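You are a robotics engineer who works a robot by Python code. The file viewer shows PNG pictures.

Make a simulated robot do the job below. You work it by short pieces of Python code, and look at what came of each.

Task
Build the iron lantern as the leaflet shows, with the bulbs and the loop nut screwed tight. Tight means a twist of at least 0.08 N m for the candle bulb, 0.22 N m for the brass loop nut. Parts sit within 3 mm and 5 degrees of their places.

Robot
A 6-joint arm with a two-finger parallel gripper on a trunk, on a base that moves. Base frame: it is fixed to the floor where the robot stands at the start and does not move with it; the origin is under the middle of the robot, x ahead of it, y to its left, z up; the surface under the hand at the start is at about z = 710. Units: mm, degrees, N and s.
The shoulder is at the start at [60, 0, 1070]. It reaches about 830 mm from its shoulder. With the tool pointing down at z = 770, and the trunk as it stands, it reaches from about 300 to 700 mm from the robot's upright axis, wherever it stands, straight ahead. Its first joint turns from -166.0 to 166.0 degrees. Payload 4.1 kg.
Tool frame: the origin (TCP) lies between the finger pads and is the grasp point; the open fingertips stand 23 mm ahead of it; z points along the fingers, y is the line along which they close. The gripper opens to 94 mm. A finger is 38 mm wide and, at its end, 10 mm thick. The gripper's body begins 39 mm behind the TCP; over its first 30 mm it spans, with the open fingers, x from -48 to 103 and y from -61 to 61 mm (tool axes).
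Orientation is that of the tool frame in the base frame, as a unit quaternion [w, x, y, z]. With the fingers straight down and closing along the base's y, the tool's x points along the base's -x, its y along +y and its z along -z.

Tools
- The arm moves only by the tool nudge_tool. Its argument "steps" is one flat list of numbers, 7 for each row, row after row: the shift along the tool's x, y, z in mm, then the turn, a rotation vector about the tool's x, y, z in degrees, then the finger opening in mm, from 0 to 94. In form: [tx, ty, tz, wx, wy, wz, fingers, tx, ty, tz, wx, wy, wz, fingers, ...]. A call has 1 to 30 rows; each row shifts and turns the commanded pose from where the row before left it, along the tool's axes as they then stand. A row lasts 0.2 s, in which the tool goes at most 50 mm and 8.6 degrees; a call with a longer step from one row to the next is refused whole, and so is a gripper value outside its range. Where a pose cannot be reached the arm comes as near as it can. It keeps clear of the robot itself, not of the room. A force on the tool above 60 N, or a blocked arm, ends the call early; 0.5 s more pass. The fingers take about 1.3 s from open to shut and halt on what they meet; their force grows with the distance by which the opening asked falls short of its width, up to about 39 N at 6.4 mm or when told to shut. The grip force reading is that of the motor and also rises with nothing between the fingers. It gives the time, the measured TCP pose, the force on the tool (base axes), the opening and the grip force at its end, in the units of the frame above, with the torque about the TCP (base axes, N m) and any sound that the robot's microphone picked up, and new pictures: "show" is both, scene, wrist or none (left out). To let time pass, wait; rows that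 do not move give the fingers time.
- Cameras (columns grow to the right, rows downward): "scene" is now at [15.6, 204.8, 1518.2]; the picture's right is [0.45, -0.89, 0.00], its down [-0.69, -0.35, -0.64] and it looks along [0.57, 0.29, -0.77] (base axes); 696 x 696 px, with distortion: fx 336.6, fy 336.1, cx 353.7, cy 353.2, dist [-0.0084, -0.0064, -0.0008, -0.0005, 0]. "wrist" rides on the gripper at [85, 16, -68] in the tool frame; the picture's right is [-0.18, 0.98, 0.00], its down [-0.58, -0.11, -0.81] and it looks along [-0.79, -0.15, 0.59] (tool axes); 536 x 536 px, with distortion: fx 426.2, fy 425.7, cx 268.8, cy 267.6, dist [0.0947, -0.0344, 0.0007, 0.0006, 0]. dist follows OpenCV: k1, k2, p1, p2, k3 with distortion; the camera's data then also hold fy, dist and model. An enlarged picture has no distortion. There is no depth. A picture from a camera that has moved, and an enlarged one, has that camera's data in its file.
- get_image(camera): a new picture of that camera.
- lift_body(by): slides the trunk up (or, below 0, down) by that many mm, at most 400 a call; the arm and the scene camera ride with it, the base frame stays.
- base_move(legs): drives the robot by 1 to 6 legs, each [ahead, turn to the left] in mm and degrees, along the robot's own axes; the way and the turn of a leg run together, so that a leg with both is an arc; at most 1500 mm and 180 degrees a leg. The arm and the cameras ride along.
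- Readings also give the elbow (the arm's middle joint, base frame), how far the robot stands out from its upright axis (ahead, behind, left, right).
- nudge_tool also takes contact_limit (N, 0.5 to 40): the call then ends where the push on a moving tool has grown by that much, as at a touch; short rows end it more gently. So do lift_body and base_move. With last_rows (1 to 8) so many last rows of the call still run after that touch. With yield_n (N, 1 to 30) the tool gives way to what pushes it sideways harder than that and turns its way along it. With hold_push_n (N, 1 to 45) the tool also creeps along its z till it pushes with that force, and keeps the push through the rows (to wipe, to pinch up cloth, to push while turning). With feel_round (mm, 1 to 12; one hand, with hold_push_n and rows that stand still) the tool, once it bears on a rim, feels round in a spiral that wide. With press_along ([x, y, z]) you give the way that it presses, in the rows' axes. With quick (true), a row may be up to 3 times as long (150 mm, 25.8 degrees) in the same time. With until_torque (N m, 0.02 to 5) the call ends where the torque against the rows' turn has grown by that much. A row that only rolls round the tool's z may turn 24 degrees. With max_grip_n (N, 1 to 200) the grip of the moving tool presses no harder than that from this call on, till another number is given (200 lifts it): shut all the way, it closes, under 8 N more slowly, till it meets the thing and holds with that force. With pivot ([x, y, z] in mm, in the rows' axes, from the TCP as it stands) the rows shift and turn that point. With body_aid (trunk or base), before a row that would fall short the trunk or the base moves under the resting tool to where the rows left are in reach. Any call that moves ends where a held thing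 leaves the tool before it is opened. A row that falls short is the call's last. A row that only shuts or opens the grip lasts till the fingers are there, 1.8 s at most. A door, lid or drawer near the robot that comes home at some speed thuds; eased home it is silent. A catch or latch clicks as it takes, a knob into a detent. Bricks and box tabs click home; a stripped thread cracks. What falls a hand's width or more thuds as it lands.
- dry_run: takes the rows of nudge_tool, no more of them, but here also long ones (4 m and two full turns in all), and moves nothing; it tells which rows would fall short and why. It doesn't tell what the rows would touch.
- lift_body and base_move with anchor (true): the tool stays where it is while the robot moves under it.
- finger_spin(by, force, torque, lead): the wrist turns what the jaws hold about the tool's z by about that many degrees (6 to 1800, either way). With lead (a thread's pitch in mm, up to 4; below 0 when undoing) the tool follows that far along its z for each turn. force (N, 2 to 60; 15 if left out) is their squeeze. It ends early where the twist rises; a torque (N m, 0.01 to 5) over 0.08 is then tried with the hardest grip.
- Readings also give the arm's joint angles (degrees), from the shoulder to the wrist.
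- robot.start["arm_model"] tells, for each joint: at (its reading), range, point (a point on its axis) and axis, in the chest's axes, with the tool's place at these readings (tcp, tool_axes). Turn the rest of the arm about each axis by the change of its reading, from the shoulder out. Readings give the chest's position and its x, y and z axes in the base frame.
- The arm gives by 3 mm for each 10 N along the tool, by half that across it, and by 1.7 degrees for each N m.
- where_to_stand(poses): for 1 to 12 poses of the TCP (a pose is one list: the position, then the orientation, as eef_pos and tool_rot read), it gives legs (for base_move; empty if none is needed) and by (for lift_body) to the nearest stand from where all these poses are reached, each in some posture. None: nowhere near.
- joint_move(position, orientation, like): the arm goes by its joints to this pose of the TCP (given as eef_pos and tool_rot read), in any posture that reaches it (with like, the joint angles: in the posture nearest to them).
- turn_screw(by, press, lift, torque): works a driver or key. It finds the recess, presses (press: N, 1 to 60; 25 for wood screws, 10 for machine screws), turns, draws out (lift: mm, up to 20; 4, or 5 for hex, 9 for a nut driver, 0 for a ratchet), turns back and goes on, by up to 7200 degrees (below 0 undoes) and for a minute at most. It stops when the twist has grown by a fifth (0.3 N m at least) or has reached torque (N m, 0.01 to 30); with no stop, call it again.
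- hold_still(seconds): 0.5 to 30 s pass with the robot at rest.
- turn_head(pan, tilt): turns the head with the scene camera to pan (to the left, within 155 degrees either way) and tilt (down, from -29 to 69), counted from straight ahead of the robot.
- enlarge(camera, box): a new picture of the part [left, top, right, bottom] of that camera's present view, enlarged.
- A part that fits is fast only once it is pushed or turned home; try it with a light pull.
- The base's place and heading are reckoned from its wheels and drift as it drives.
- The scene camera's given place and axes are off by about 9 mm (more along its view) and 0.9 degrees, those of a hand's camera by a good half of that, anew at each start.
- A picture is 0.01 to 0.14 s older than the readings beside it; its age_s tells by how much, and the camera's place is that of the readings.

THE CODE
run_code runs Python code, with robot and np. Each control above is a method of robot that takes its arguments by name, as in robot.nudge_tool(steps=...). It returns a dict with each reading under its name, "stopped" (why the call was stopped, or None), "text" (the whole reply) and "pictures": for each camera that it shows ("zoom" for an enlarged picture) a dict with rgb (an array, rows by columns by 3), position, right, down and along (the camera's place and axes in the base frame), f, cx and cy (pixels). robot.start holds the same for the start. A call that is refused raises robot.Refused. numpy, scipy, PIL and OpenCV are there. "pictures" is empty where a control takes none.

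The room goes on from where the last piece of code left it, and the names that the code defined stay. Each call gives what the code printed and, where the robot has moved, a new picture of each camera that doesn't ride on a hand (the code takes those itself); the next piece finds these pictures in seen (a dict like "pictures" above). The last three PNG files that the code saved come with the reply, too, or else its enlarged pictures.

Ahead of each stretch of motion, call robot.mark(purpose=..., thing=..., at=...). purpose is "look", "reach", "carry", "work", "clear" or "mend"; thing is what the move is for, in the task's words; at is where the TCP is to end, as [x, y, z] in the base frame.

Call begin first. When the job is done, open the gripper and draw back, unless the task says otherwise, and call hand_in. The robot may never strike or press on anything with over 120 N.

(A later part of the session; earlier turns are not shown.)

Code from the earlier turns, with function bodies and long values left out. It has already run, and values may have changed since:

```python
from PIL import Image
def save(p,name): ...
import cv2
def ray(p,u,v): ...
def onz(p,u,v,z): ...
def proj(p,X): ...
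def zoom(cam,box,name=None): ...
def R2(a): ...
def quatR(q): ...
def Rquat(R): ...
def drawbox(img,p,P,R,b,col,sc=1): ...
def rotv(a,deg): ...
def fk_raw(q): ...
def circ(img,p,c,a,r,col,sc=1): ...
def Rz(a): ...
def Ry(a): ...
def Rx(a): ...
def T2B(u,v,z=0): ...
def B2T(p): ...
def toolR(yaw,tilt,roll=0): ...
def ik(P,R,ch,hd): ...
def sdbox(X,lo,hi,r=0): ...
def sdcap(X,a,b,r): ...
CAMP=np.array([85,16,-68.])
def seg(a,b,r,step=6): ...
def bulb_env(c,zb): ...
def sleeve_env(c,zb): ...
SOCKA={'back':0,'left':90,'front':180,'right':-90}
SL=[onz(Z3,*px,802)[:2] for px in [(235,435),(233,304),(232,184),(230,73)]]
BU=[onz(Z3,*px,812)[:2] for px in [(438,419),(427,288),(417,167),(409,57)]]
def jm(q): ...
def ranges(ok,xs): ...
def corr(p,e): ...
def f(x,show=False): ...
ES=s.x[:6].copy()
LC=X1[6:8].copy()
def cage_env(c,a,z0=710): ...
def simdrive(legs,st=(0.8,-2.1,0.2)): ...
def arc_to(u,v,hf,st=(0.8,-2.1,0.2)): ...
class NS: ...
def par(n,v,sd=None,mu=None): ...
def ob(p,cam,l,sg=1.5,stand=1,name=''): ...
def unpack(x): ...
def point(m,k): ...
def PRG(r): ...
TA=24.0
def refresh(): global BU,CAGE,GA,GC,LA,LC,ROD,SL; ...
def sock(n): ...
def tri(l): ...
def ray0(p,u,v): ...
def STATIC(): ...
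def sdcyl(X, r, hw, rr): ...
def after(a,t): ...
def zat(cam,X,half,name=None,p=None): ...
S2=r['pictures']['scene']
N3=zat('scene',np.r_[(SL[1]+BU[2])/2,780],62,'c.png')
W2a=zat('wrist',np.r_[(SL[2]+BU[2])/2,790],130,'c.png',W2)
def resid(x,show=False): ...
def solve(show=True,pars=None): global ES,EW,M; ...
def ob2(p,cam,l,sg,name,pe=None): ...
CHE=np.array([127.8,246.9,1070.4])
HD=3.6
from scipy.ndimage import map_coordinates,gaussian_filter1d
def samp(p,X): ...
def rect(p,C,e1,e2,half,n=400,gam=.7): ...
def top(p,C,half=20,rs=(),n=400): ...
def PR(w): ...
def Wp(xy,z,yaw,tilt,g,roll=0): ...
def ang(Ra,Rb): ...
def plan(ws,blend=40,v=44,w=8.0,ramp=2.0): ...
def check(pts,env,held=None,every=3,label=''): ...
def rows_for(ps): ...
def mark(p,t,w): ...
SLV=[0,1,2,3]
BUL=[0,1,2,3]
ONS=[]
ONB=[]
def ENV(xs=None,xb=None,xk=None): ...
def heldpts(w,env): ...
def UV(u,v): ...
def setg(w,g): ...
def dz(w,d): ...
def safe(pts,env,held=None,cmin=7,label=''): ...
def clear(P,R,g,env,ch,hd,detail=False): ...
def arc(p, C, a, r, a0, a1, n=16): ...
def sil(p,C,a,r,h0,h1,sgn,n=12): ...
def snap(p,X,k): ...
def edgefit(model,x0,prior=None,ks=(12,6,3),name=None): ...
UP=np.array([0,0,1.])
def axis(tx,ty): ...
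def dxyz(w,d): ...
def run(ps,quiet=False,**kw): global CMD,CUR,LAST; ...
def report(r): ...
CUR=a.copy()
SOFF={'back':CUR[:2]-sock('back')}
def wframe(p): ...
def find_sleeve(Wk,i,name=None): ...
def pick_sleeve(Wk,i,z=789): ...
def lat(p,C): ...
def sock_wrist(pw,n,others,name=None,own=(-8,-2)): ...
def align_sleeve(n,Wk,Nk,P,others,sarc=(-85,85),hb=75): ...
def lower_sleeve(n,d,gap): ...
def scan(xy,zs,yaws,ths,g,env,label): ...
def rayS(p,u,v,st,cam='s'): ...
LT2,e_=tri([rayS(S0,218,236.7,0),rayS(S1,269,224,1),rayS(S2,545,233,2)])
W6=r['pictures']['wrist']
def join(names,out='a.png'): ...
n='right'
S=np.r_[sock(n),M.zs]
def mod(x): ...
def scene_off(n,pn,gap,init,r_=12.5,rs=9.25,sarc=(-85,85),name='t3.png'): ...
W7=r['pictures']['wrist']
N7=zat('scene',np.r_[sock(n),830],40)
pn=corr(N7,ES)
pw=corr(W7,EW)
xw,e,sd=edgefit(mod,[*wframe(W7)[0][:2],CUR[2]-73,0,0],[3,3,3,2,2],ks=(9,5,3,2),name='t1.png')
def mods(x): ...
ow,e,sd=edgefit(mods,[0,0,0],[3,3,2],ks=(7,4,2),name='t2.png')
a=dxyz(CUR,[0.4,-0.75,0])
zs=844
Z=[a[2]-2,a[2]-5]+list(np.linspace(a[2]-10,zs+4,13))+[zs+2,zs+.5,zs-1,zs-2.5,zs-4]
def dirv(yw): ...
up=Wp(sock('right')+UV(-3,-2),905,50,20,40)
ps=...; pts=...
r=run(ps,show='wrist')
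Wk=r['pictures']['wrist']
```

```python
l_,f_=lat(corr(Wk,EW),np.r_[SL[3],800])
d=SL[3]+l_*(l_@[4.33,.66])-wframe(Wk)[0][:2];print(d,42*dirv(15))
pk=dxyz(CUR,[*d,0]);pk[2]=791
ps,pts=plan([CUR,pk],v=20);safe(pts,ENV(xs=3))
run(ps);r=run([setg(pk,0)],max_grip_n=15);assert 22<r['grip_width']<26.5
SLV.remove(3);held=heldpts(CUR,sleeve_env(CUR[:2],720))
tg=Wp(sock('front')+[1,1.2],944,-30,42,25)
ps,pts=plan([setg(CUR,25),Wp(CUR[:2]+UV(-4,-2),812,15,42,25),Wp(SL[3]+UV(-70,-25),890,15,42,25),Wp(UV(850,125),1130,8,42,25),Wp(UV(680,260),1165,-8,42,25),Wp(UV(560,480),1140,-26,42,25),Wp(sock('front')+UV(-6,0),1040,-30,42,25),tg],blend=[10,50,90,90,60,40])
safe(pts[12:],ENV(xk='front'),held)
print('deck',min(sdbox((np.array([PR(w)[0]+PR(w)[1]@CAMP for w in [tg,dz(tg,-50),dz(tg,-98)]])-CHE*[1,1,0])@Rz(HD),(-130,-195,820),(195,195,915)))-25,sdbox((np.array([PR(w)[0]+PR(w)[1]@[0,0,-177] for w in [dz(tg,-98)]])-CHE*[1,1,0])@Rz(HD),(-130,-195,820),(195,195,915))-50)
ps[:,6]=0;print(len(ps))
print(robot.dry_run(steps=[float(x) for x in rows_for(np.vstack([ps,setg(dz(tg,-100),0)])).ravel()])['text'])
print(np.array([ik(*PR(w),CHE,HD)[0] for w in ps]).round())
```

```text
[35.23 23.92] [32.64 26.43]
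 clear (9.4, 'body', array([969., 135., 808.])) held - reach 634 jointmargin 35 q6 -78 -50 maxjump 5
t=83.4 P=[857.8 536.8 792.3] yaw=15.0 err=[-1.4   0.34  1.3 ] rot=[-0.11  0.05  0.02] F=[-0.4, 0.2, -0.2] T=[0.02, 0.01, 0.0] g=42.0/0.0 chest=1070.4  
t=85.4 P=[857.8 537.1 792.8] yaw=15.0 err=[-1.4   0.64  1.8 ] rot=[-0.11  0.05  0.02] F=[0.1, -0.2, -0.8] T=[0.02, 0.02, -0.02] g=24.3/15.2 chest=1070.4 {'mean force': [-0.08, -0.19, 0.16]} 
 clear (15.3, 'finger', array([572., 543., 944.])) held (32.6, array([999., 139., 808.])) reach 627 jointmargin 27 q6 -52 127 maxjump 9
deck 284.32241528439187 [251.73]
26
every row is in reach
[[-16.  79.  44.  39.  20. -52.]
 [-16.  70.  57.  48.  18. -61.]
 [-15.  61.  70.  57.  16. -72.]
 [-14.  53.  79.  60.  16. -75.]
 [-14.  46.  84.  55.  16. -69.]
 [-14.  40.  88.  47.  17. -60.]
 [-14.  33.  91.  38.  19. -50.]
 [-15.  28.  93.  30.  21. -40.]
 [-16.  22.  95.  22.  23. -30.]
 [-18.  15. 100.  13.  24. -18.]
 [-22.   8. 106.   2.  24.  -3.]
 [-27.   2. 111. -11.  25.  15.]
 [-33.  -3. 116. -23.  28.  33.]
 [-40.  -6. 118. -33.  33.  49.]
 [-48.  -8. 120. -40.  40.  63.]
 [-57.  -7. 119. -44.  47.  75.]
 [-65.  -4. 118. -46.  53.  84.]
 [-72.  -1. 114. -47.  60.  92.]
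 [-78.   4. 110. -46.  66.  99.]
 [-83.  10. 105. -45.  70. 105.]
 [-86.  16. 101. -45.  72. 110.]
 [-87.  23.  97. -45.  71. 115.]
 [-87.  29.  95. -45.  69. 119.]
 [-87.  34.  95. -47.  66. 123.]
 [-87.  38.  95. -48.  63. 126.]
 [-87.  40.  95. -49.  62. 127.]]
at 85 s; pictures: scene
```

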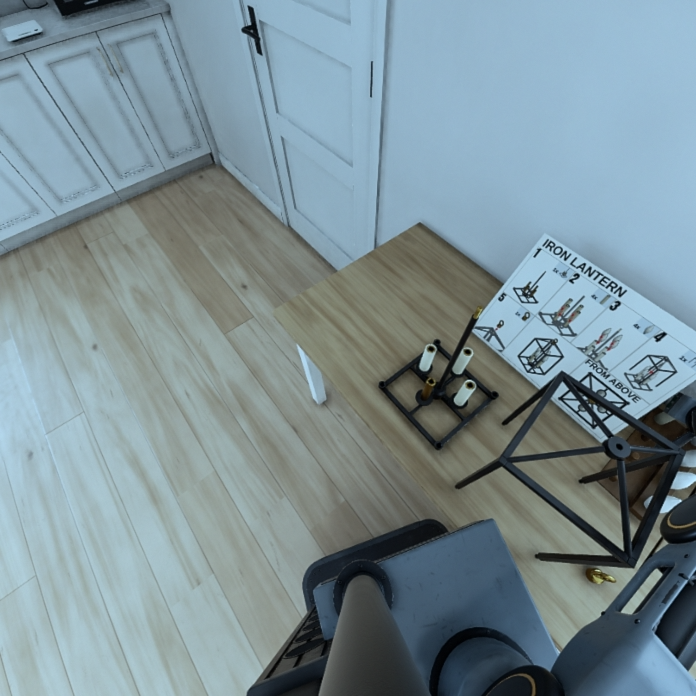

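```python
CAMS=corr(S2,ES)['position'];print(B2T(CAMS))
def vis(w,X):
    L=seg(X+(CAMS-X)*.02,CAMS,0,5);c,k,q,D=clear(*PR(w),w[6],L,CHE,HD);return round(c),k,round(q[0])
for yw in range(-60,41,10):
    w=Wp(sock('front'),944,yw,42,25);print(yw,vis(w,np.r_[sock('front'),858]),vis(Wp(sock('front'),925,yw,42,35),np.r_[sock('front'),858]),[round(clear(*PR(dz(w,d_)),38,ENV(xk='front'),CHE,HD)[0]) for d_ in (100,50,0,-50,-75,-96)])
```

```text
[ 257.44  405.7  1520.69]
-60 (-17, 'elbow', -85) (-20, 'elbow', -85) [15, 15, 15, 15, 15, 15]
-50 (-18, 'elbow', -86) (-21, 'elbow', -86) [12, 12, 12, 12, 12, 12]
-40 (-17, 'elbow', -86) (-21, 'elbow', -86) [12, 12, 12, 12, 12, 12]
-30 (-23, 'fore', -87) (-26, 'fore', -87) [15, 15, 15, 15, 15, 15]
-20 (-28, 'fore', -87) (-30, 'fore', -87) [19, 19, 19, 19, 19, 19]
-10 (-30, 'fore', -87) (-30, 'fore', -87) [24, 24, 24, 24, 24, 24]
0 (-31, 'fore', -86) (-27, 'fore', -86) [29, 29, 29, 29, 29, 29]
10 (-28, 'fore', -84) (-24, 'fore', -84) [24, 24, 24, 24, 24, 24]
20 (-30, 'wrist', -82) (-26, 'wrist', -82) [19, 19, 19, 19, 19, 19]
30 (-27, 'wrist', -80) (-29, 'wrist', -80) [15, 15, 15, 15, 15, 15]
40 (-16, 'wrist', -77) (-19, 'body', -77) [12, 12, 12, 12, 12, 12]
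at 85 s; pictures: none, as the robot has not moved
```

```python
WP3=robot.get_image(camera='wrist')['pictures']['wrist']
tg=Wp(sock('front')+[1.5,1.4],943,-10,42,25)
ps,pts=plan([setg(CUR,25),Wp(CUR[:2]+UV(-4,-2),812,15,42,25),Wp(SL[3]+UV(-70,-25),890,15,42,25),Wp(UV(850,125),1130,10,42,25),Wp(UV(690,270),1165,2,42,25),Wp(UV(565,485),1140,-8,42,25),Wp(sock('front')+UV(-6,0),1040,-10,42,25),tg],blend=[10,50,90,90,60,40])
safe(pts[12:],ENV(xk='front'),held)
ps[:,6]=0;print(len(ps))
mark('carry','candle sleeve',Wp(sock('front'),848,0,0,0))
r=run(ps,show='wrist');W6=r['pictures']['wrist'];g6=PRG(r);save(W6,'a.png')
W6a=zoom('wrist',[40,0,460,420],'b.png')
```

```text
clear (20.6, 'finger', array([573., 543., 943.])) held (32.6, array([999., 139., 808.])) reach 627 jointmargin 27 q6 -52 122 maxjump 8
26
t=91.1 P=[302.2 729.2 942.5] yaw=-10.0 err=[ 0.04 -0.19 -0.5 ] rot=[-0.23  0.17  0.32] F=[0.2, 0.0, -0.5] T=[0.0, -0.02, 0.0] g=24.3/15.0 chest=1070.4
at 91 s; pictures: scene, a.png, b.png
```

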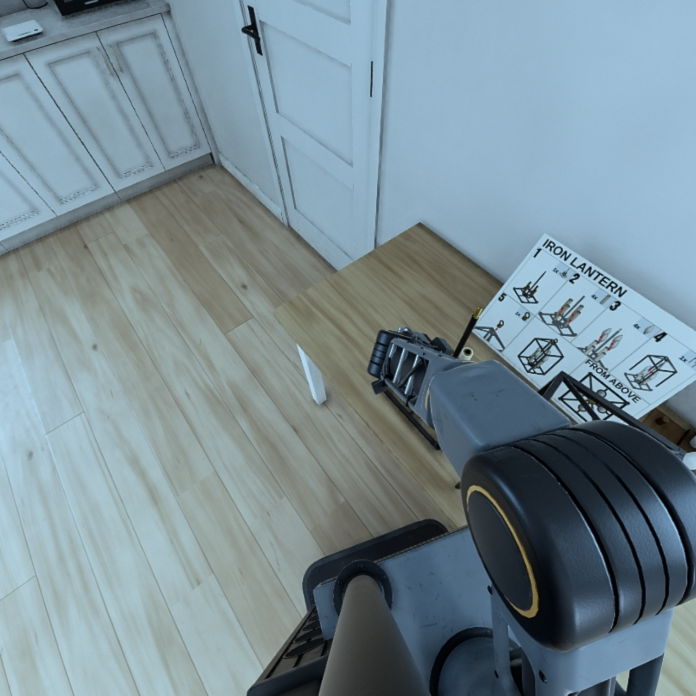

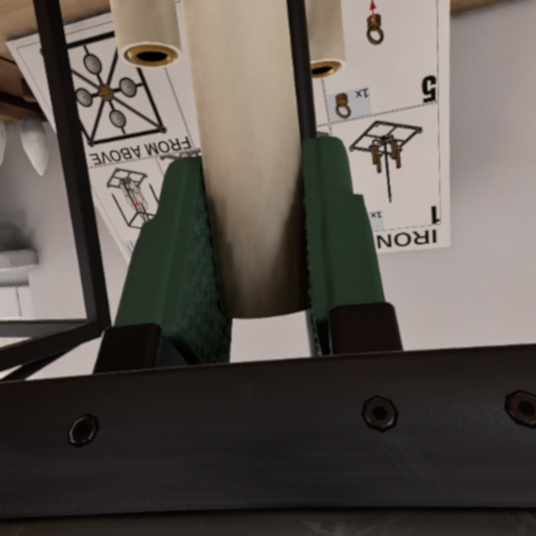

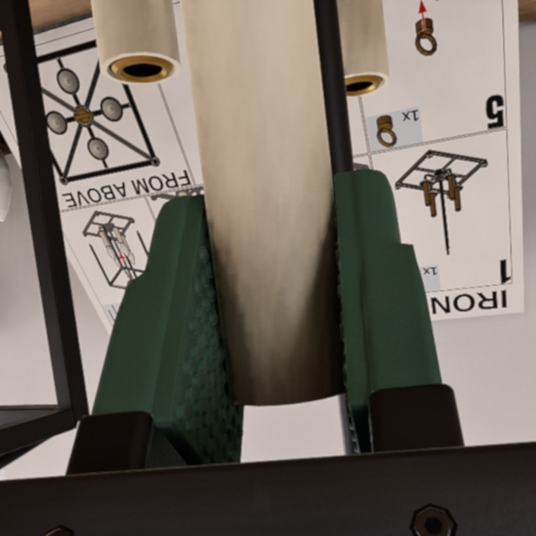

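```python
n='front';S=np.r_[sock(n),M.zs]
W6b=zoom('wrist',[100,0,360,260]);pw,pz=corr(W6,EW),corr(W6b,EW)
def mod(x):
    C=x[:3];a=axis(*x[3:5]);r_=x[5];o=x[6:9]
    Rt=np.r_[sock('right'),M.zs]+o+np.r_[x[9:11],0];Bk=np.r_[sock('back'),M.zs]+o+np.r_[x[11:13],0];K=np.r_[LC,M.zs]+o
    return [(pz,sil(pz,C,a,r_,20,44,1)),(pz,sil(pz,C,a,r_,20,44,-1)),(pw,arc(pw,C+87*a,a,r_,-60,60)),
            (pz,sil(pz,Rt,UP,r_,-25,-4,1)),(pz,sil(pz,Rt,UP,r_,-25,-4,-1)),(pz,arc(pz,Rt-[0,0,2],UP,r_,110,250)),
            (pz,sil(pz,Bk,UP,r_,-35,-4,-1)),(pz,arc(pz,Bk-[0,0,2],UP,r_,185,255,8)),(pz,sil(pz,K,UP,6,-5,35,-1))]
x0=[*wframe(W6)[0][:2],g6[0][2]-77,0,0,12.3,0,0,0,0,0,0,0]
x,e,sd=edgefit(mod,x0,[3,3,3,.7,.7,.3,2,2,1.5,.3,.3,.3,.3],ks=(12,7,4,3),name='a.png')
print('bottom',x[:3]-S,'tilt',x[3:5],'r',x[5],'lantern',x[6:9],x[9:],e,sd);print('rel',x[:3]-S-x[6:9],'wframe',wframe(W6)[0]-S)
```

```text
bottom [0.63 2.81 6.77] tilt [-0.13  0.22] r 12.388515160609305 lantern [-0.62  2.67  1.84] [ 0.14 -0.11 -0.06 -0.45] 0.3031874898383 [0.79 0.14 0.44 0.68 0.22 0.08 0.92 0.22 0.38 0.33 0.31 0.29 0.15]
rel [1.24 0.14 4.92] wframe [ 0.03  3.34 84.21]
at 91 s; pictures: a.png
```

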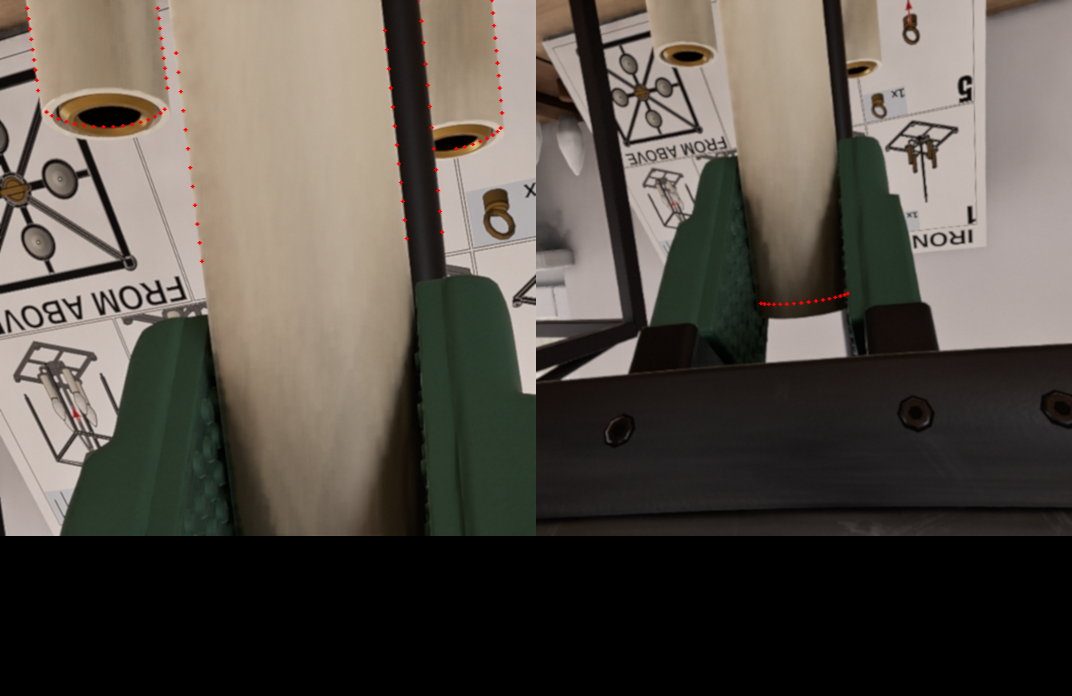

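```python
x1=x.copy();x1[2]+=3.3;x1[8]+=1.8;x1[9:]=0;x1[3:5]=0
x,e,sd=edgefit(mod,x1,[3,3,3,.7,.7,.3,2,2,1.5,.3,.3,.3,.3],ks=(5,3,3),name='a.png')
print('bottom',x[:3]-S,'tilt',x[3:5],'r',x[5],'lantern',x[6:9],x[9:],e,sd);print('rel',x[:3]-S-x[6:9])
print('cage corner',proj(pw,point(M,('ocor',1,1))),'bulb tips',proj(pw,[point(M,('bu',i)) for i in (2,3)]),'leaflet',proj(pw,[LT2,np.r_[M.t1,M.zT]]))
```

```text
bottom [ 0.42  2.76 10.14] tilt [-0.03  0.29] r 12.388326896330202 lantern [-0.69  2.64  3.75] [ 0.17 -0.08 -0.07 -0.41] 0.23817819065545212 [0.74 0.13 0.14 0.61 0.2  0.07 0.84 0.2  0.33 0.34 0.28 0.3  0.14]
rel [1.11 0.13 6.39]
cage corner [[107.38 330.4 ]] bulb tips [[  1.92 168.56]
 [ 45.87 173.99]] leaflet [[449.94 243.75]
 [  6.05  35.81]]
at 91 s; pictures: a.png
```

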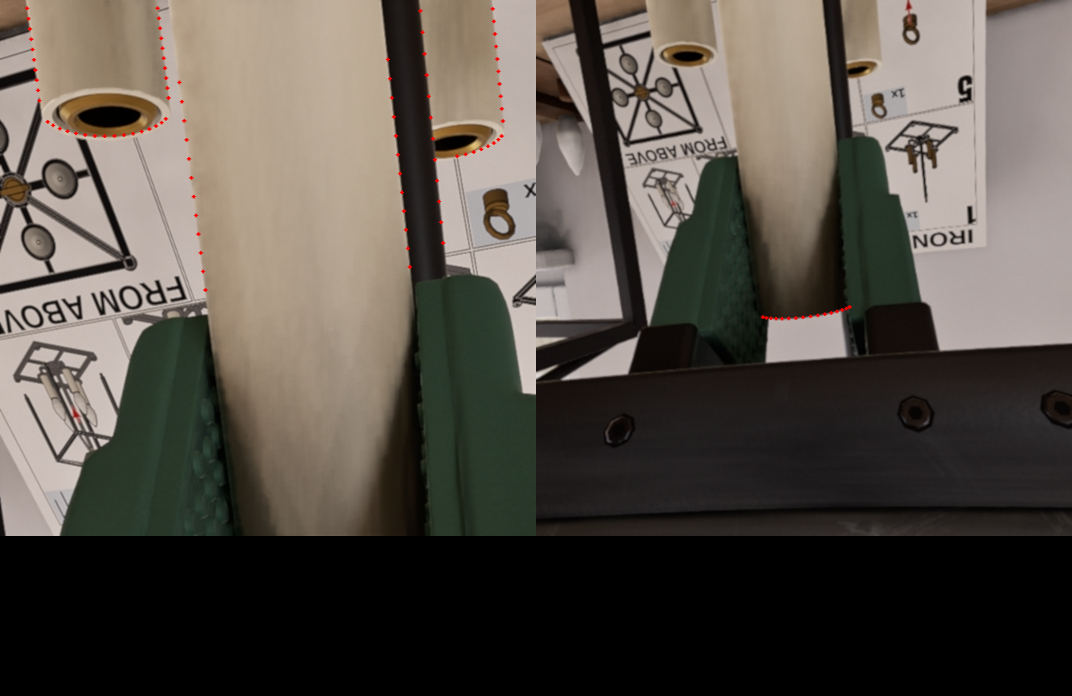

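```python
KEEP=[('front_s',W6,W6b,g6)]
r=lower_sleeve('front',np.array([0.7,0.05]),6.5)
```

```text
clear (22.8, 'finger', array([572., 544., 844.])) held - reach 460 jointmargin 35 q6 122 137 maxjump 1
t=95.8 P=[301.6 729.4 859.1] yaw=-10.0 err=[0.14 0.06 0.06] rot=[-0.09 -0.07  0.36] F=[0.6, -0.5, 0.2] T=[-0.03, 0.0, -0.06] g=24.3/14.5 chest=1070.4  stopped in row 21: the force on the tool changed by as much as was asked; the commanded pose now lies on the row's line, as far along as the tool got
seat expected 847.5 got 859.0433333333333
at 96 s; pictures: scene, a.png, b.png
```

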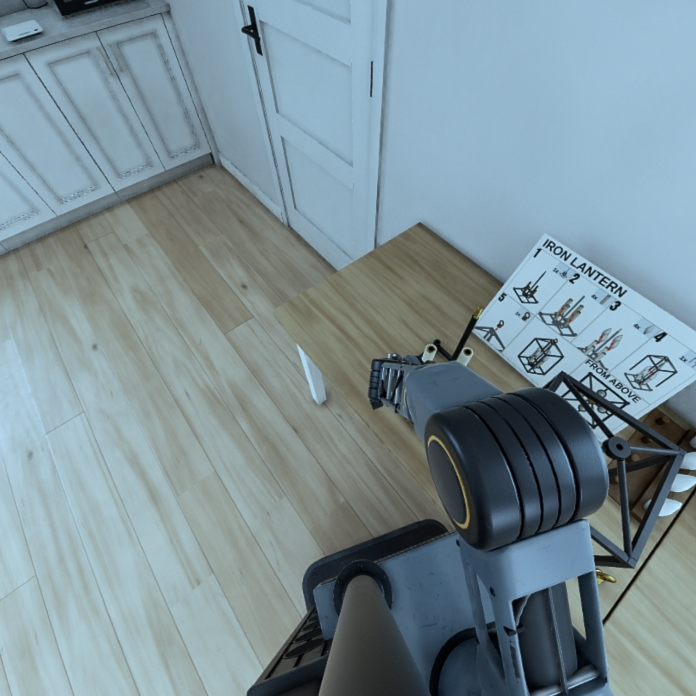

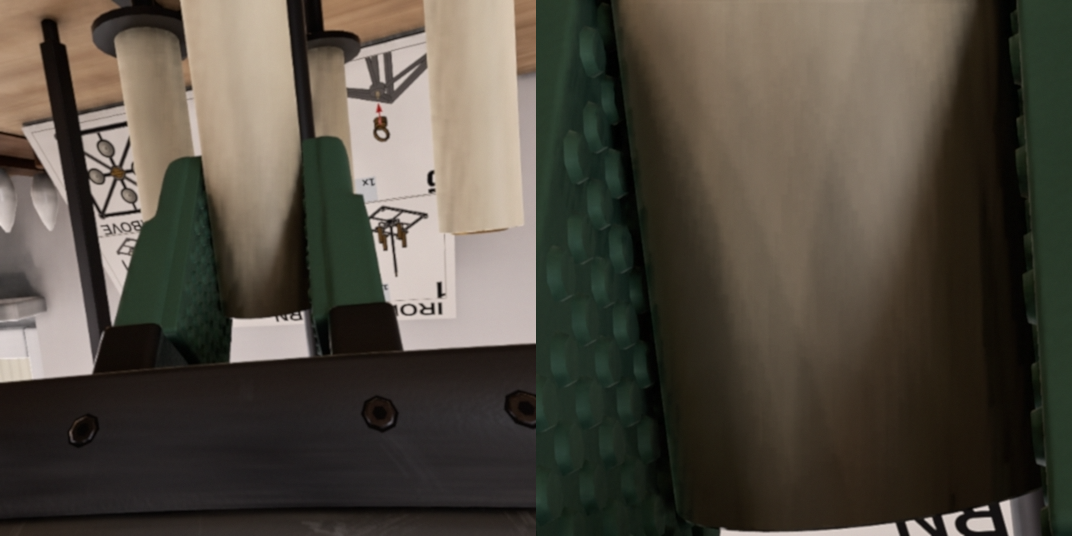

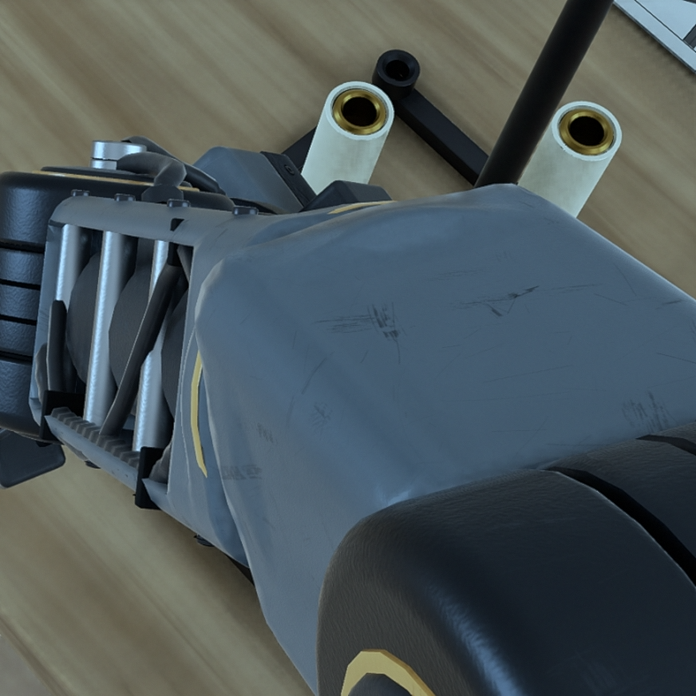

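```python
W7=r['pictures']['wrist'];pw=corr(W7,EW);KEEP.append(('front_s2',W7,None,PRG(r)))
def mod(x):
    C=x[:3];a=axis(*x[3:5]);r_=x[5];o=x[6:9]
    Rt=np.r_[sock('right'),M.zs]+o+np.r_[x[9:11],0];Lf=np.r_[sock('left'),M.zs]+o+np.r_[x[11:13],0];K=np.r_[LC,M.zs]+o
    return [(pw,sil(pw,C,a,r_,20,48,1)),(pw,sil(pw,C,a,r_,20,46,-1)),(pw,arc(pw,C+87*a,a,r_,-60,60)),
            (pw,sil(pw,Rt,UP,r_,-80,-25,1)),(pw,sil(pw,Rt,UP,r_,-80,-50,-1)),
            (pw,sil(pw,Lf,UP,r_,-70,-5,1)),(pw,sil(pw,Lf,UP,r_,-70,-5,-1)),(pw,arc(pw,Lf-[0,0,2],UP,r_,-60,60)),(pw,sil(pw,K,UP,6,-80,-45,-1))]
x,e,sd=edgefit(mod,[S[0],S[1]+2.7,S[2]+10.1-83.6,0,0,12.39,-.7,2.6,3,0,0,0,0],[3,3,3,.7,.7,.1,2,2,1.5,.3,.3,.3,.3],ks=(5,3,2),name='a.png')
print('bottom',x[:3]-S,'tilt',x[3:5],'r',x[5],'lantern',x[6:9],x[9:],e,sd);print('rel bottom',x[:3]-S-x[6:9],'rel mid',x[:3]+35*axis(*x[3:5])-S-x[6:9],'rel top',x[:3]+78*axis(*x[3:5])-S-x[6:9])
print({k:round(v) for k,v in clear(*PR(CUR),24,ENV(xk='front'),CHE,HD,True)[0].items()})
```

```text
bottom [ -1.46   2.15 -73.08] tilt [-0.01  0.43] r 12.372280394001503 lantern [-1.06  1.57  3.49] [-0.02 -0.01 -0.02  0.12] 0.25377713878530556 [0.83 0.23 0.16 0.65 0.36 0.06 0.62 0.18 0.1  0.3  0.23 0.28 0.27]
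rel bottom [ -0.4    0.58 -76.56] rel mid [ -0.41   0.84 -41.57] rel top [-0.42  1.16  1.43]
{'body': 54, 'finger': 21, 'flange': 84, 'cam': 139, 'bracket': 133, 'wrist': 90, 'fore': 131, 'elbow': 191, 'upper': 192, 'box': 41}
at 96 s; pictures: a.png
```

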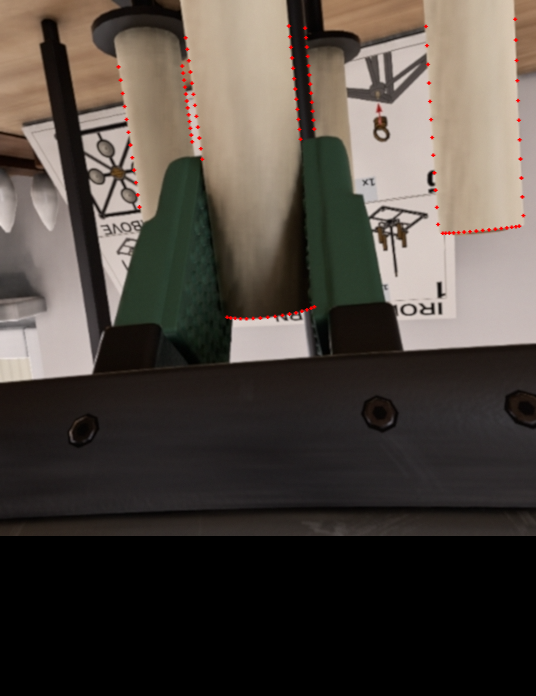

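```python
a=dxyz(CUR,[0.4,-0.9,0]);zs=847
Z=[a[2]-2,a[2]-5,a[2]-8,zs+2,zs+.5,zs-1,zs-2.5,zs-4]
r=run([a]+[dz(a,z-a[2]) for z in Z],contact_limit=5,show='wrist');W7=r['pictures']['wrist'];pw=corr(W7,EW)
x0=x.copy();x0[:3]+=[.4,-.9,CUR[2]-a[2]]
x,e,sd=edgefit(mod,x0,[3,3,3,.7,.7,.1,2,2,1.5,.3,.3,.3,.3],ks=(5,3,2),name='a.png');print('top vs left sleeve top',x[:3]+87*axis(*x[3:5])-S-x[6:9]+[0,0,2],e)
```

```text
t=98.2 P=[301.7 729.1 847.8] yaw=-10.0 err=[-0.16  0.66  0.  ] rot=[-0.03  0.09  0.14] F=[1.8, 3.1, 1.4] T=[0.02, 0.0, 0.0] g=24.3/14.3 chest=1070.4  stopped in row 9: the force on the tool changed by as much as was asked; the commanded pose now lies on the row's line, as far along as the tool got
top vs left sleeve top [-0.56 -0.49  2.9 ] 0.28635154033848687
at 98 s; pictures: scene, a.png
```

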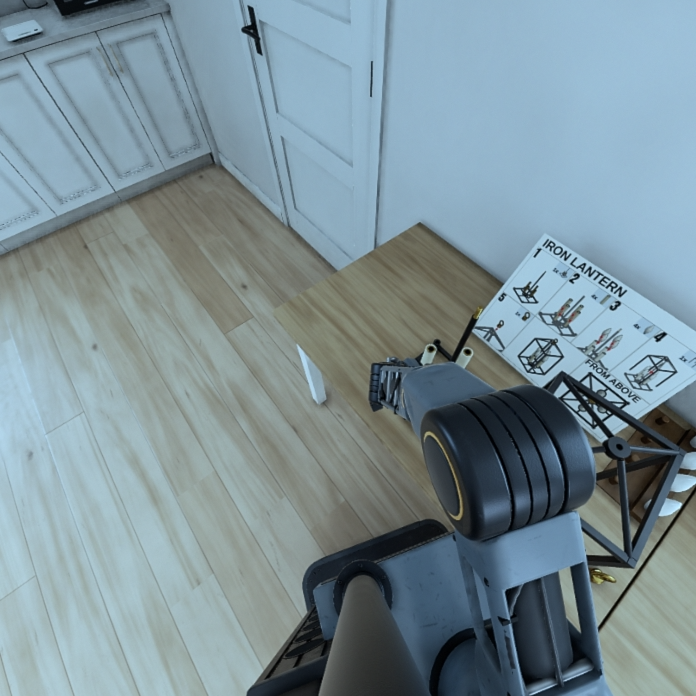

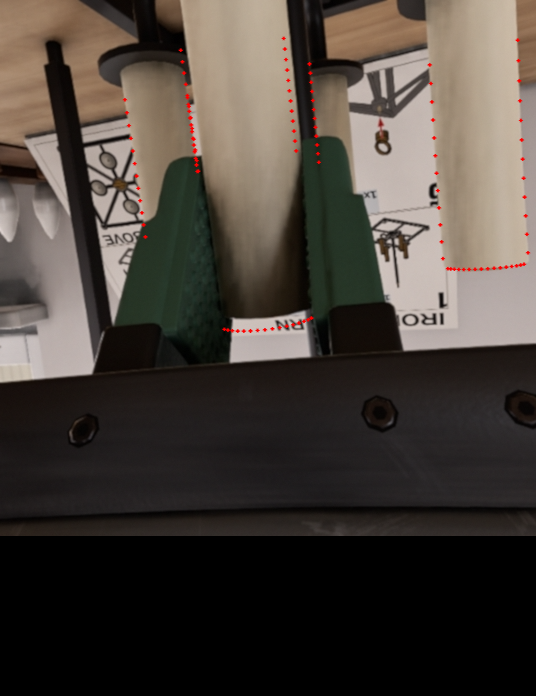

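```python
ONS.append('front');SOFF['front']=CUR[:2]-sock('front')+[.3,.6]
_clear1=clear
def clear(P,R,g,env,ch,hd,detail=False):
    m,q,D=_clear1(P,R,g,env,ch,hd,True)
    if q is not None:
        R4=Rz(hd-q[0])@Ry(q[1]+q[2])@Rz(q[3])
        m['cable']=float((sdbox((env[:,:3]-(P-177*R[:,2]))@R4,(-15,-56,-90),(15,-30,12),6)-env[:,3]).min())
    if detail: return m,q,D
    k=min(m,key=m.get);return m[k],k,q,D
def side(p,C,half,n=600,grid=True):
    l,f_=lat(p,np.array(C,float));im=rect(p,C,np.r_[-l,0],-UP,half,n).copy()
    if grid:
        for z in range(int(C[2]-half)//10*10+10,int(C[2]+half),10):
            y=int((C[2]-z+half)/(2*half)*(n-1));cv2.line(im,(0,y),(25,y),(255,255,0),1);cv2.line(im,(n//2-4,y),(n//2+4,y),(255,0,0),1);cv2.putText(im,str(z),(27,y+4),0,.4,(255,255,0),1)
    return im
Image.fromarray(np.hstack([side(corr(Wk,EW),np.r_[BU[3],770],60),side(corr(W7,EW),np.r_[BU[3],770],60),side(corr(W2a,EW),np.r_[BU[3],770],60)])).save('a.png')
for n_,on,ths in (('back',[],(15,20,25)),('left',['back'],(15,20,25)),('right',['back','left'],(15,20,25)),('front',['back','left','right'],(38,40,42))):
    ONB[:]=on;env=ENV(xk=n_);out=[]
    for th in ths:
        xs=list(range(SOCKA[n_]+180-100,SOCKA[n_]+180+101,5));ok=[];cs=[]
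        for yw in xs:
            c,k,q,D=clear(np.r_[sock(n_),906],toolR(TA+yw,th),46,env,CHE,HD);ok.append(c>9 and D<645 and jm(q)>5);cs.append(c)
        sh=360 if n_ in('front','left') else 0
        out.append(f"{th}:{[(a-sh,b-sh) for a,b in ranges(ok,xs)]} med{np.median(np.array(cs)[ok]):.0f}")
    print(n_,' '.join(out))
ONB[:]=[]
scan(BU[0],(777,800,840,880),(0,15,30,45,60),(20,25),52,ENV(xb=0),'b0')
```

```text
back 15:[(130, 205)] med13 20:[(125, 205)] med17 25:[(115, 205)] med20
left 15:[(-110, -40)] med13 20:[(-110, -35)] med17 25:[(-110, -25)] med19
right 15:[(40, 90)] med12 20:[(35, 115)] med14 25:[(25, 115), (150, 155)] med15
front 38:[(-75, -55), (-45, 45), (60, 75)] med13 40:[(-75, -55), (-45, 45), (60, 75)] med13 42:[(-75, -55), (-40, 40), (60, 75)] med14
b0 20 0:20fin/478/44 15:20fin/483/45 30:20fin/492/48 45:13fin/505/51 60:11fin/519/55
b0 25 0:19fin/467/41 15:20fin/473/42 30:19fin/484/45 45:12fin/499/49 60:11fin/517/54
at 98 s; pictures: a.png
```

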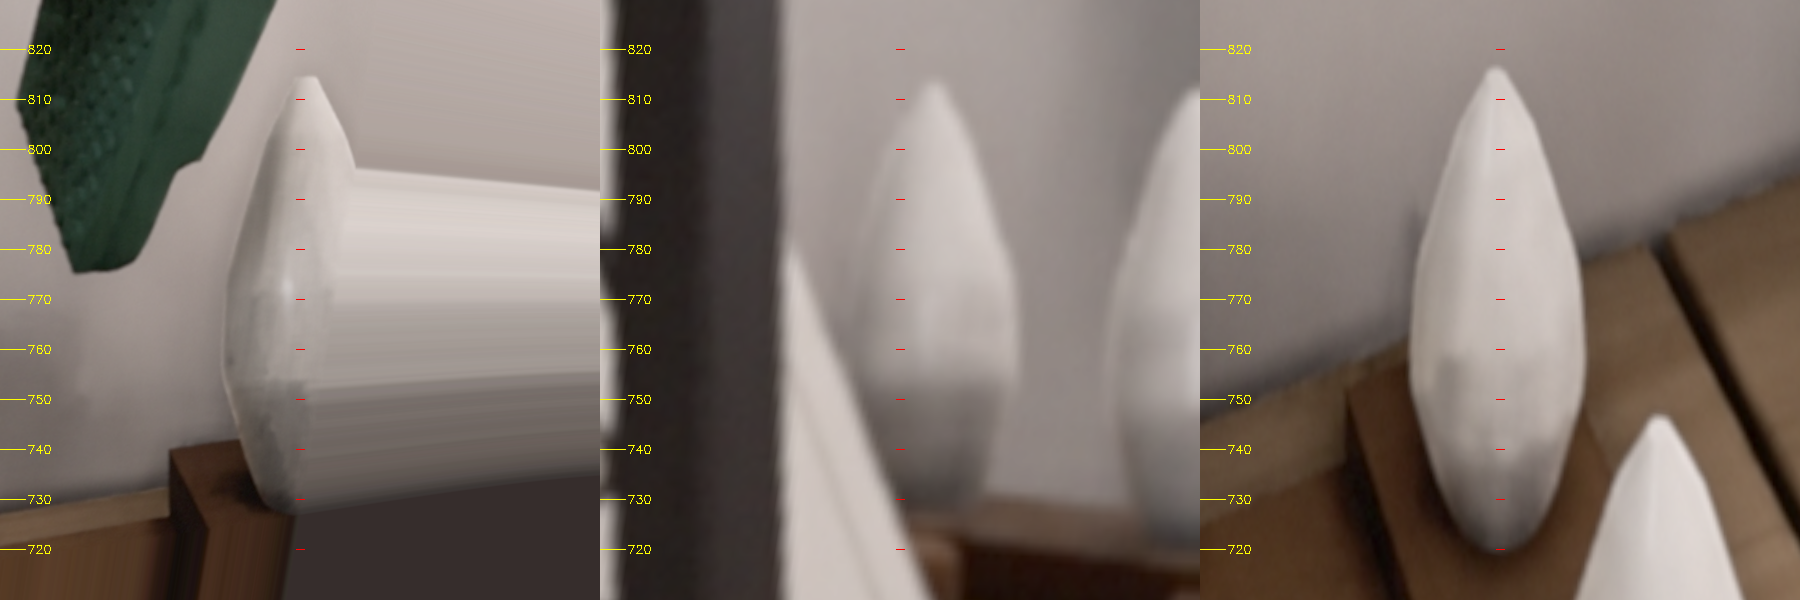

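```python
def bulb_env(c,zb): return np.array([[c[0],c[1],zb-4+h,r] for h,r in((9,11.5),(18,14.5),(28,17.5),(42,16.5),(55,13.5),(66,10.5),(75,7),(83,3))])
up=Wp(CUR[:2]-22*dirv(-10),890,-10,42,42)
ps,pts=plan([setg(CUR,42),up,Wp(UV(540,530),1050,-5,38,46),Wp(UV(620,300),1115,10,30,52),Wp(UV(735,50),1060,25,25,52),Wp(BU[0]-25*dirv(30),890,30,25,52),Wp(BU[0]-8*dirv(30),805,30,25,52)],blend=[25,70,110,90,40])
safe(pts,ENV(xk='front',xb=0));print(len(ps))
mark('clear','candle sleeve',up)
run([setg(CUR,42)],quiet=True)
mark('reach','candle bulb',Wp(BU[0],775,0,0,0))
r=run(ps,show='wrist');Wk=r['pictures']['wrist'];KEEP.append(('b0',Wk,None,PRG(r)))
Image.fromarray(np.hstack([Wk['rgb'],side(corr(Wk,EW),np.r_[BU[0],770],53.6,536)])).save('a.png')
Nk=zat('scene',np.r_[LC,790],62,'b.png')
```

```text
clear (21.6, 'finger', array([ 616.,  317., 1102.])) held - reach 472 jointmargin 18 q6 137 -100 maxjump 12
24
t=104.5 P=[687.7 374.3 803.6] yaw=30.0 err=[ 0.29  0.26 -1.4 ] rot=[ 0.04 -0.12 -0.05] F=[0.9, 0.1, -0.4] T=[0.04, 0.0, 0.03] g=50.7/0.1 chest=1070.4
at 105 s; pictures: scene, a.png, b.png
```

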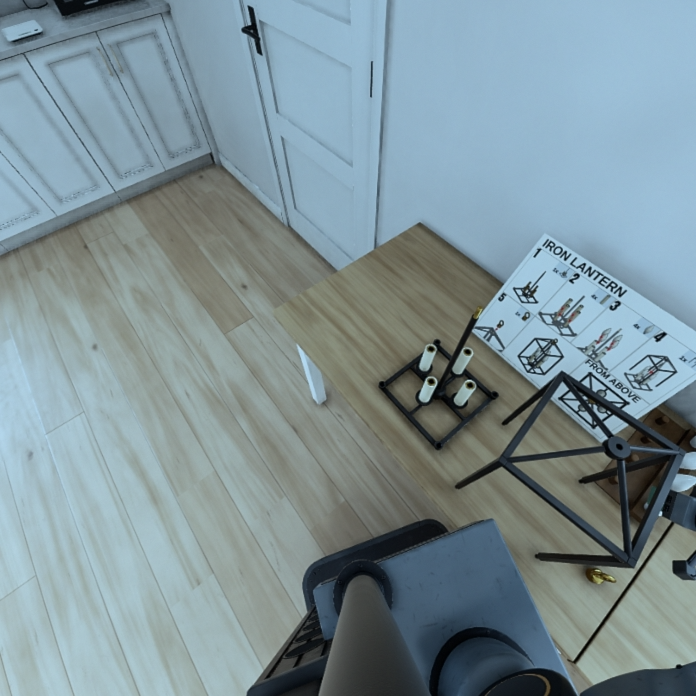

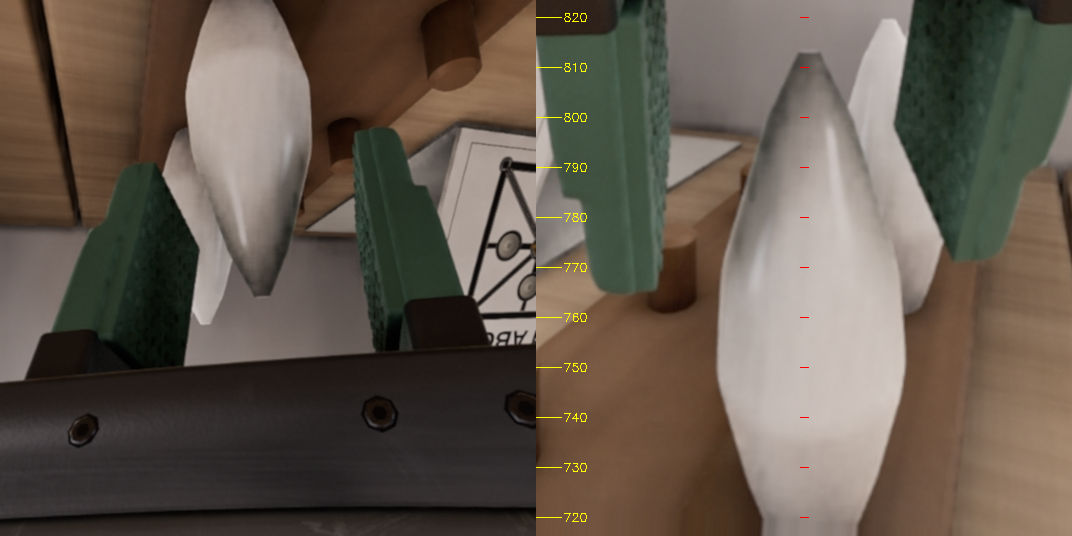

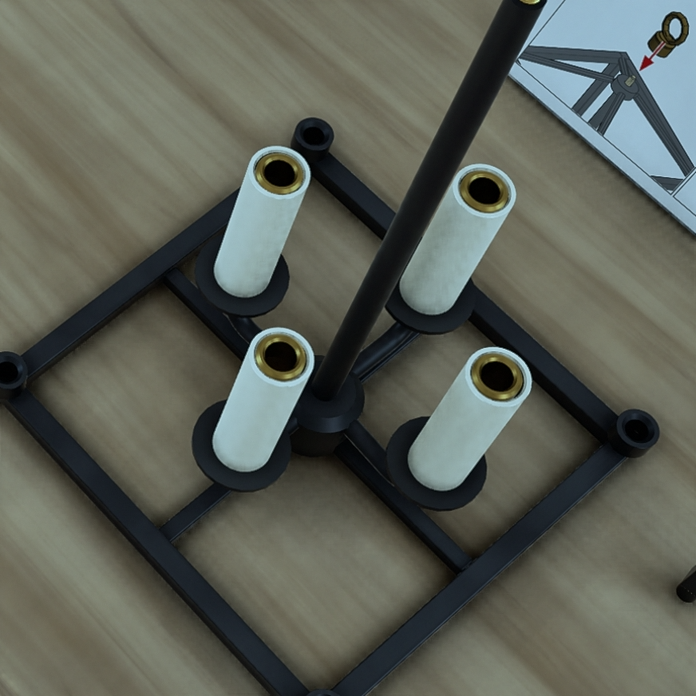

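```python
def bulb_lat(Wk,xy,zs=(752,760,768)):
    p=corr(Wk,EW);l,f_=lat(p,np.r_[xy,770]);o=[]
    t=np.arange(-25,25.01,.1)
    for z in zs:
        V=samp(p,np.r_[xy,z]+t[:,None]*np.r_[l,0]);G=np.linalg.norm(gaussian_filter1d(V,3,axis=0,order=1),axis=1)
        a=t[t<-12][G[t<-12].argmax()];b=t[t>12][G[t>12].argmax()];o.append(((a+b)/2,b-a))
    print('bulb mid,width',np.array(o).T);return l*np.median(np.array(o)[:,0])
def pick_bulb(Wk,i,z=774,zs=(740,746,752),F=12):
    d=BU[i]+bulb_lat(Wk,BU[i],zs)-wframe(Wk)[0][:2]
    pk=dxyz(CUR,[*d,0]);pk[2]=z;print('pick offset from model',pk[:2]-BU[i]);assert np.linalg.norm(pk[:2]-BU[i])<5
    ps,pts=plan([CUR,pk],v=16);safe(pts,ENV(xb=i))
    r=run(ps,show='wrist');A=r['pictures']['wrist'];r=run([setg(pk,0)],max_grip_n=F,show='wrist');B=r['pictures']['wrist']
    Image.fromarray(np.hstack([A['rgb'],B['rgb']])).save('a.png');KEEP.append((f'b{i}pick',A,B,PRG(r)))
    assert 30<r['grip_width']<38
    BUL.remove(i);return heldpts(CUR,np.vstack([bulb_env(CUR[:2],733),[[*CUR[:2],720,7]]]))
held=pick_bulb(Wk,0)
```

```text
bulb mid,width [[-1.5  -1.45 -1.5 ]
 [33.2  36.5  37.6 ]]
pick offset from model [ 4.09 -0.46]
 clear (16.2, 'finger', array([791.,  64., 774.])) held - reach 489 jointmargin 47 q6 -100 -103 maxjump 1
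t=105.7 P=[695.5 380.  774.4] yaw=30.0 err=[-0.71 -0.05  0.4 ] rot=[ 0.16 -0.06 -0.12] F=[-0.3, -0.1, 5.1] T=[-0.09, 0.0, -0.01] g=50.7/0.0 chest=1070.5  
t=107.5 P=[695.  380.  774.3] yaw=30.0 err=[-1.21 -0.05  0.3 ] rot=[ 0.15 -0.22  0.21] F=[-0.7, 0.6, 5.7] T=[-0.03, 0.04, 0.0] g=33.5/9.8 chest=1070.4 {'mean force': [-0.88, -0.08, 5.83]}
at 108 s; pictures: scene, a.png
```

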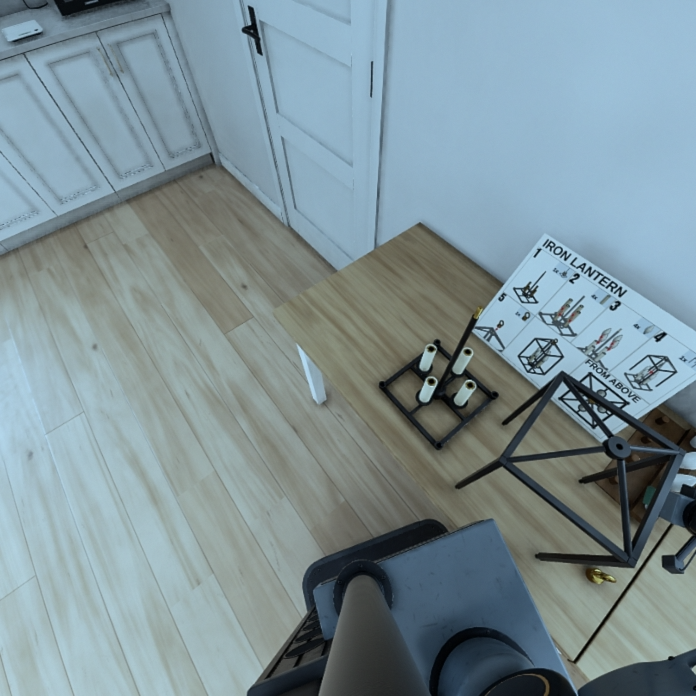

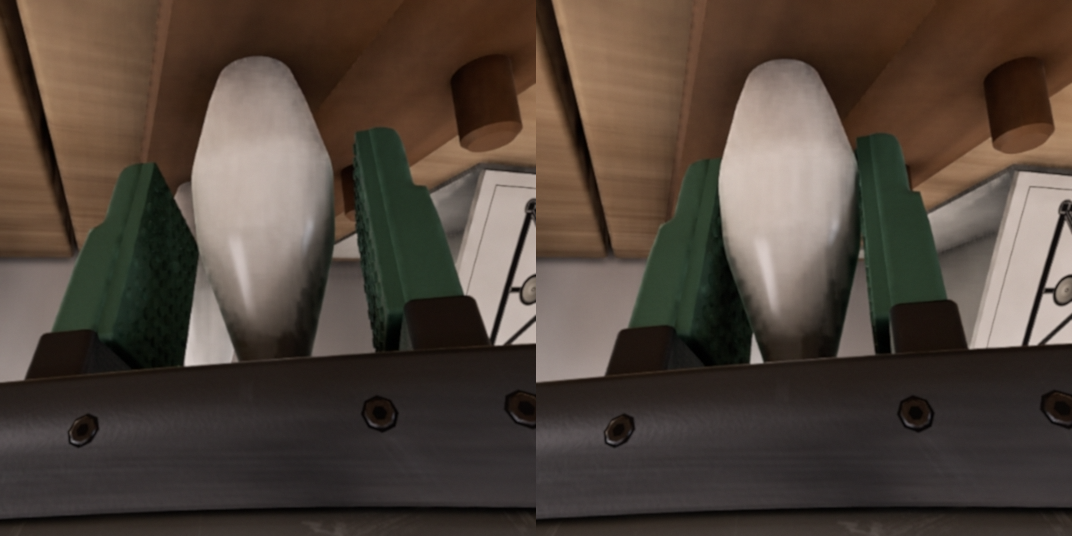

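```python
def revsil(p,C,a,hs,rs,h0,h1,sgn,n=24):
    h=np.linspace(h0,h1,n);r_=np.interp(h,hs,rs);dr=(np.interp(h+2.5,hs,rs)-np.interp(h-2.5,hs,rs))/5
    e=p['position']-C;H=e@a;e=e-a*H;d=np.linalg.norm(e);e/=d;g=np.cross(a,e)
    t=np.arccos(np.clip((r_+dr*(H-h))/d,-1,1))*sgn
    return C+h[:,None]*a+r_[:,None]*(np.cos(t)[:,None]*e+np.sin(t)[:,None]*g)
pa=corr(Wk,EW);pb=corr(KEEP[-1][1],EW);pc=corr(KEEP[-1][2],EW)
HS=np.array([0,12,27,45,60,74,86.])
def mod(x):
    C=x[:3];a=axis(*x[3:5]);rs=x[5:12]
    return [(pa,revsil(pa,C,a,HS,rs,4,40,1)),(pa,revsil(pa,C,a,HS,rs,50,83,1)),(pa,revsil(pa,C,a,HS,rs,4,83,-1,50)),(pa,arc(pa,C+86*a,a,rs[-1],130,230,5))]
x,e,sd=edgefit(mod,[*(BU[0]+[1.2,-.9]-3*dirv(22)),727.5,0,0,9,13.3,17.4,16.3,12.5,8,2.3],[3,3,2,1,1,1,1,.05,1,1,1,1],ks=(8,5,3,2),name='t1.png');print(x,x[:2]-BU[0],e,sd)
RS=x[5:12].copy()
def fit_bulb(p,C0,name=None,h1=62,bottom=True):
    def mod(x):
        C=x[:3];a=axis(*x[3:5])
        return [(p,revsil(p,C,a,HS,RS,3,h1,1,40)),(p,revsil(p,C,a,HS,RS,3,h1,-1,40))]+([(p,arc(p,C,a,RS[0],-50,50,12))] if bottom else [])
    return edgefit(mod,[*C0,0,0],[4,4,4,3,3],ks=(14,8,4,2),name=name)
for p,raw,nm in((pb,KEEP[-1][1],'t2.png'),(pc,KEEP[-1][2],'t3.png')):
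    y,e,sd=fit_bulb(p,x[:3],nm);Rh=R2(-TA-30)
    print('foot rel tcp (along,left)',Rh@(y[:2]-wframe(raw)[0][:2]),y[2]-wframe(raw)[0][2],'tilt',Rh@y[3:5],e,sd)
print('first tilt',Rh@x[3:5])
join(['t1.png','t2.png','t3.png'])
```

```text
[688.39 374.82 727.84  -0.23   0.18   9.16  13.3   17.41  17.06  12.5    7.91   2.24] [-3.73 -5.7 ] 0.2702210455383824 [0.47 0.46 0.22 0.74 0.71 0.33 0.23 0.06 0.16 0.16 0.14 0.23]
foot rel tcp (along,left) [-2.94  1.14] -48.3354923375374 tilt [-4.92  0.83] 0.5210810970420279 [0.32 0.31 0.18 0.66 0.64]
foot rel tcp (along,left) [-2.9  -1.01] -47.98846931182334 tilt [-5.19  0.56] 0.44747385010352353 [0.31 0.29 0.16 0.65 0.62]
first tilt [0.01 0.29]
at 108 s; pictures: a.png
```

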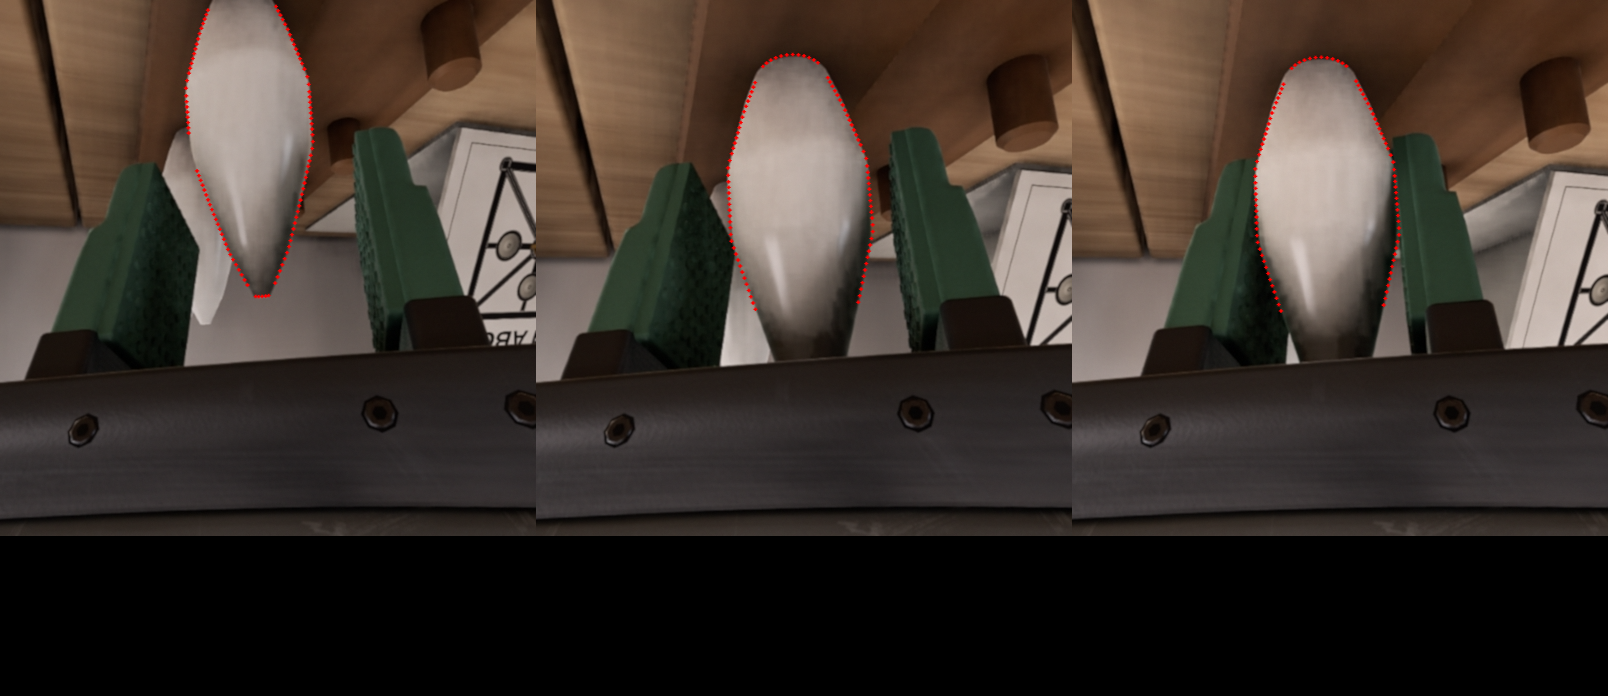

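```python
N8=zat('scene',np.r_[(SL[1]+BU[2])/2,780],62)
A=rect(corr(N3,ES),T2B(860,100,712),T2B(0,-1),T2B(-1,0),200,800);B=rect(corr(N8,ES),T2B(860,100,712),T2B(0,-1),T2B(-1,0),200,800)
Image.fromarray(np.hstack([A,B])).save('a.png')
W8=zoom('wrist',[100,45,420,365],'b.png');save(N8,'c.png')
```

```text
at 108 s; pictures: a.png, b.png, c.png
```

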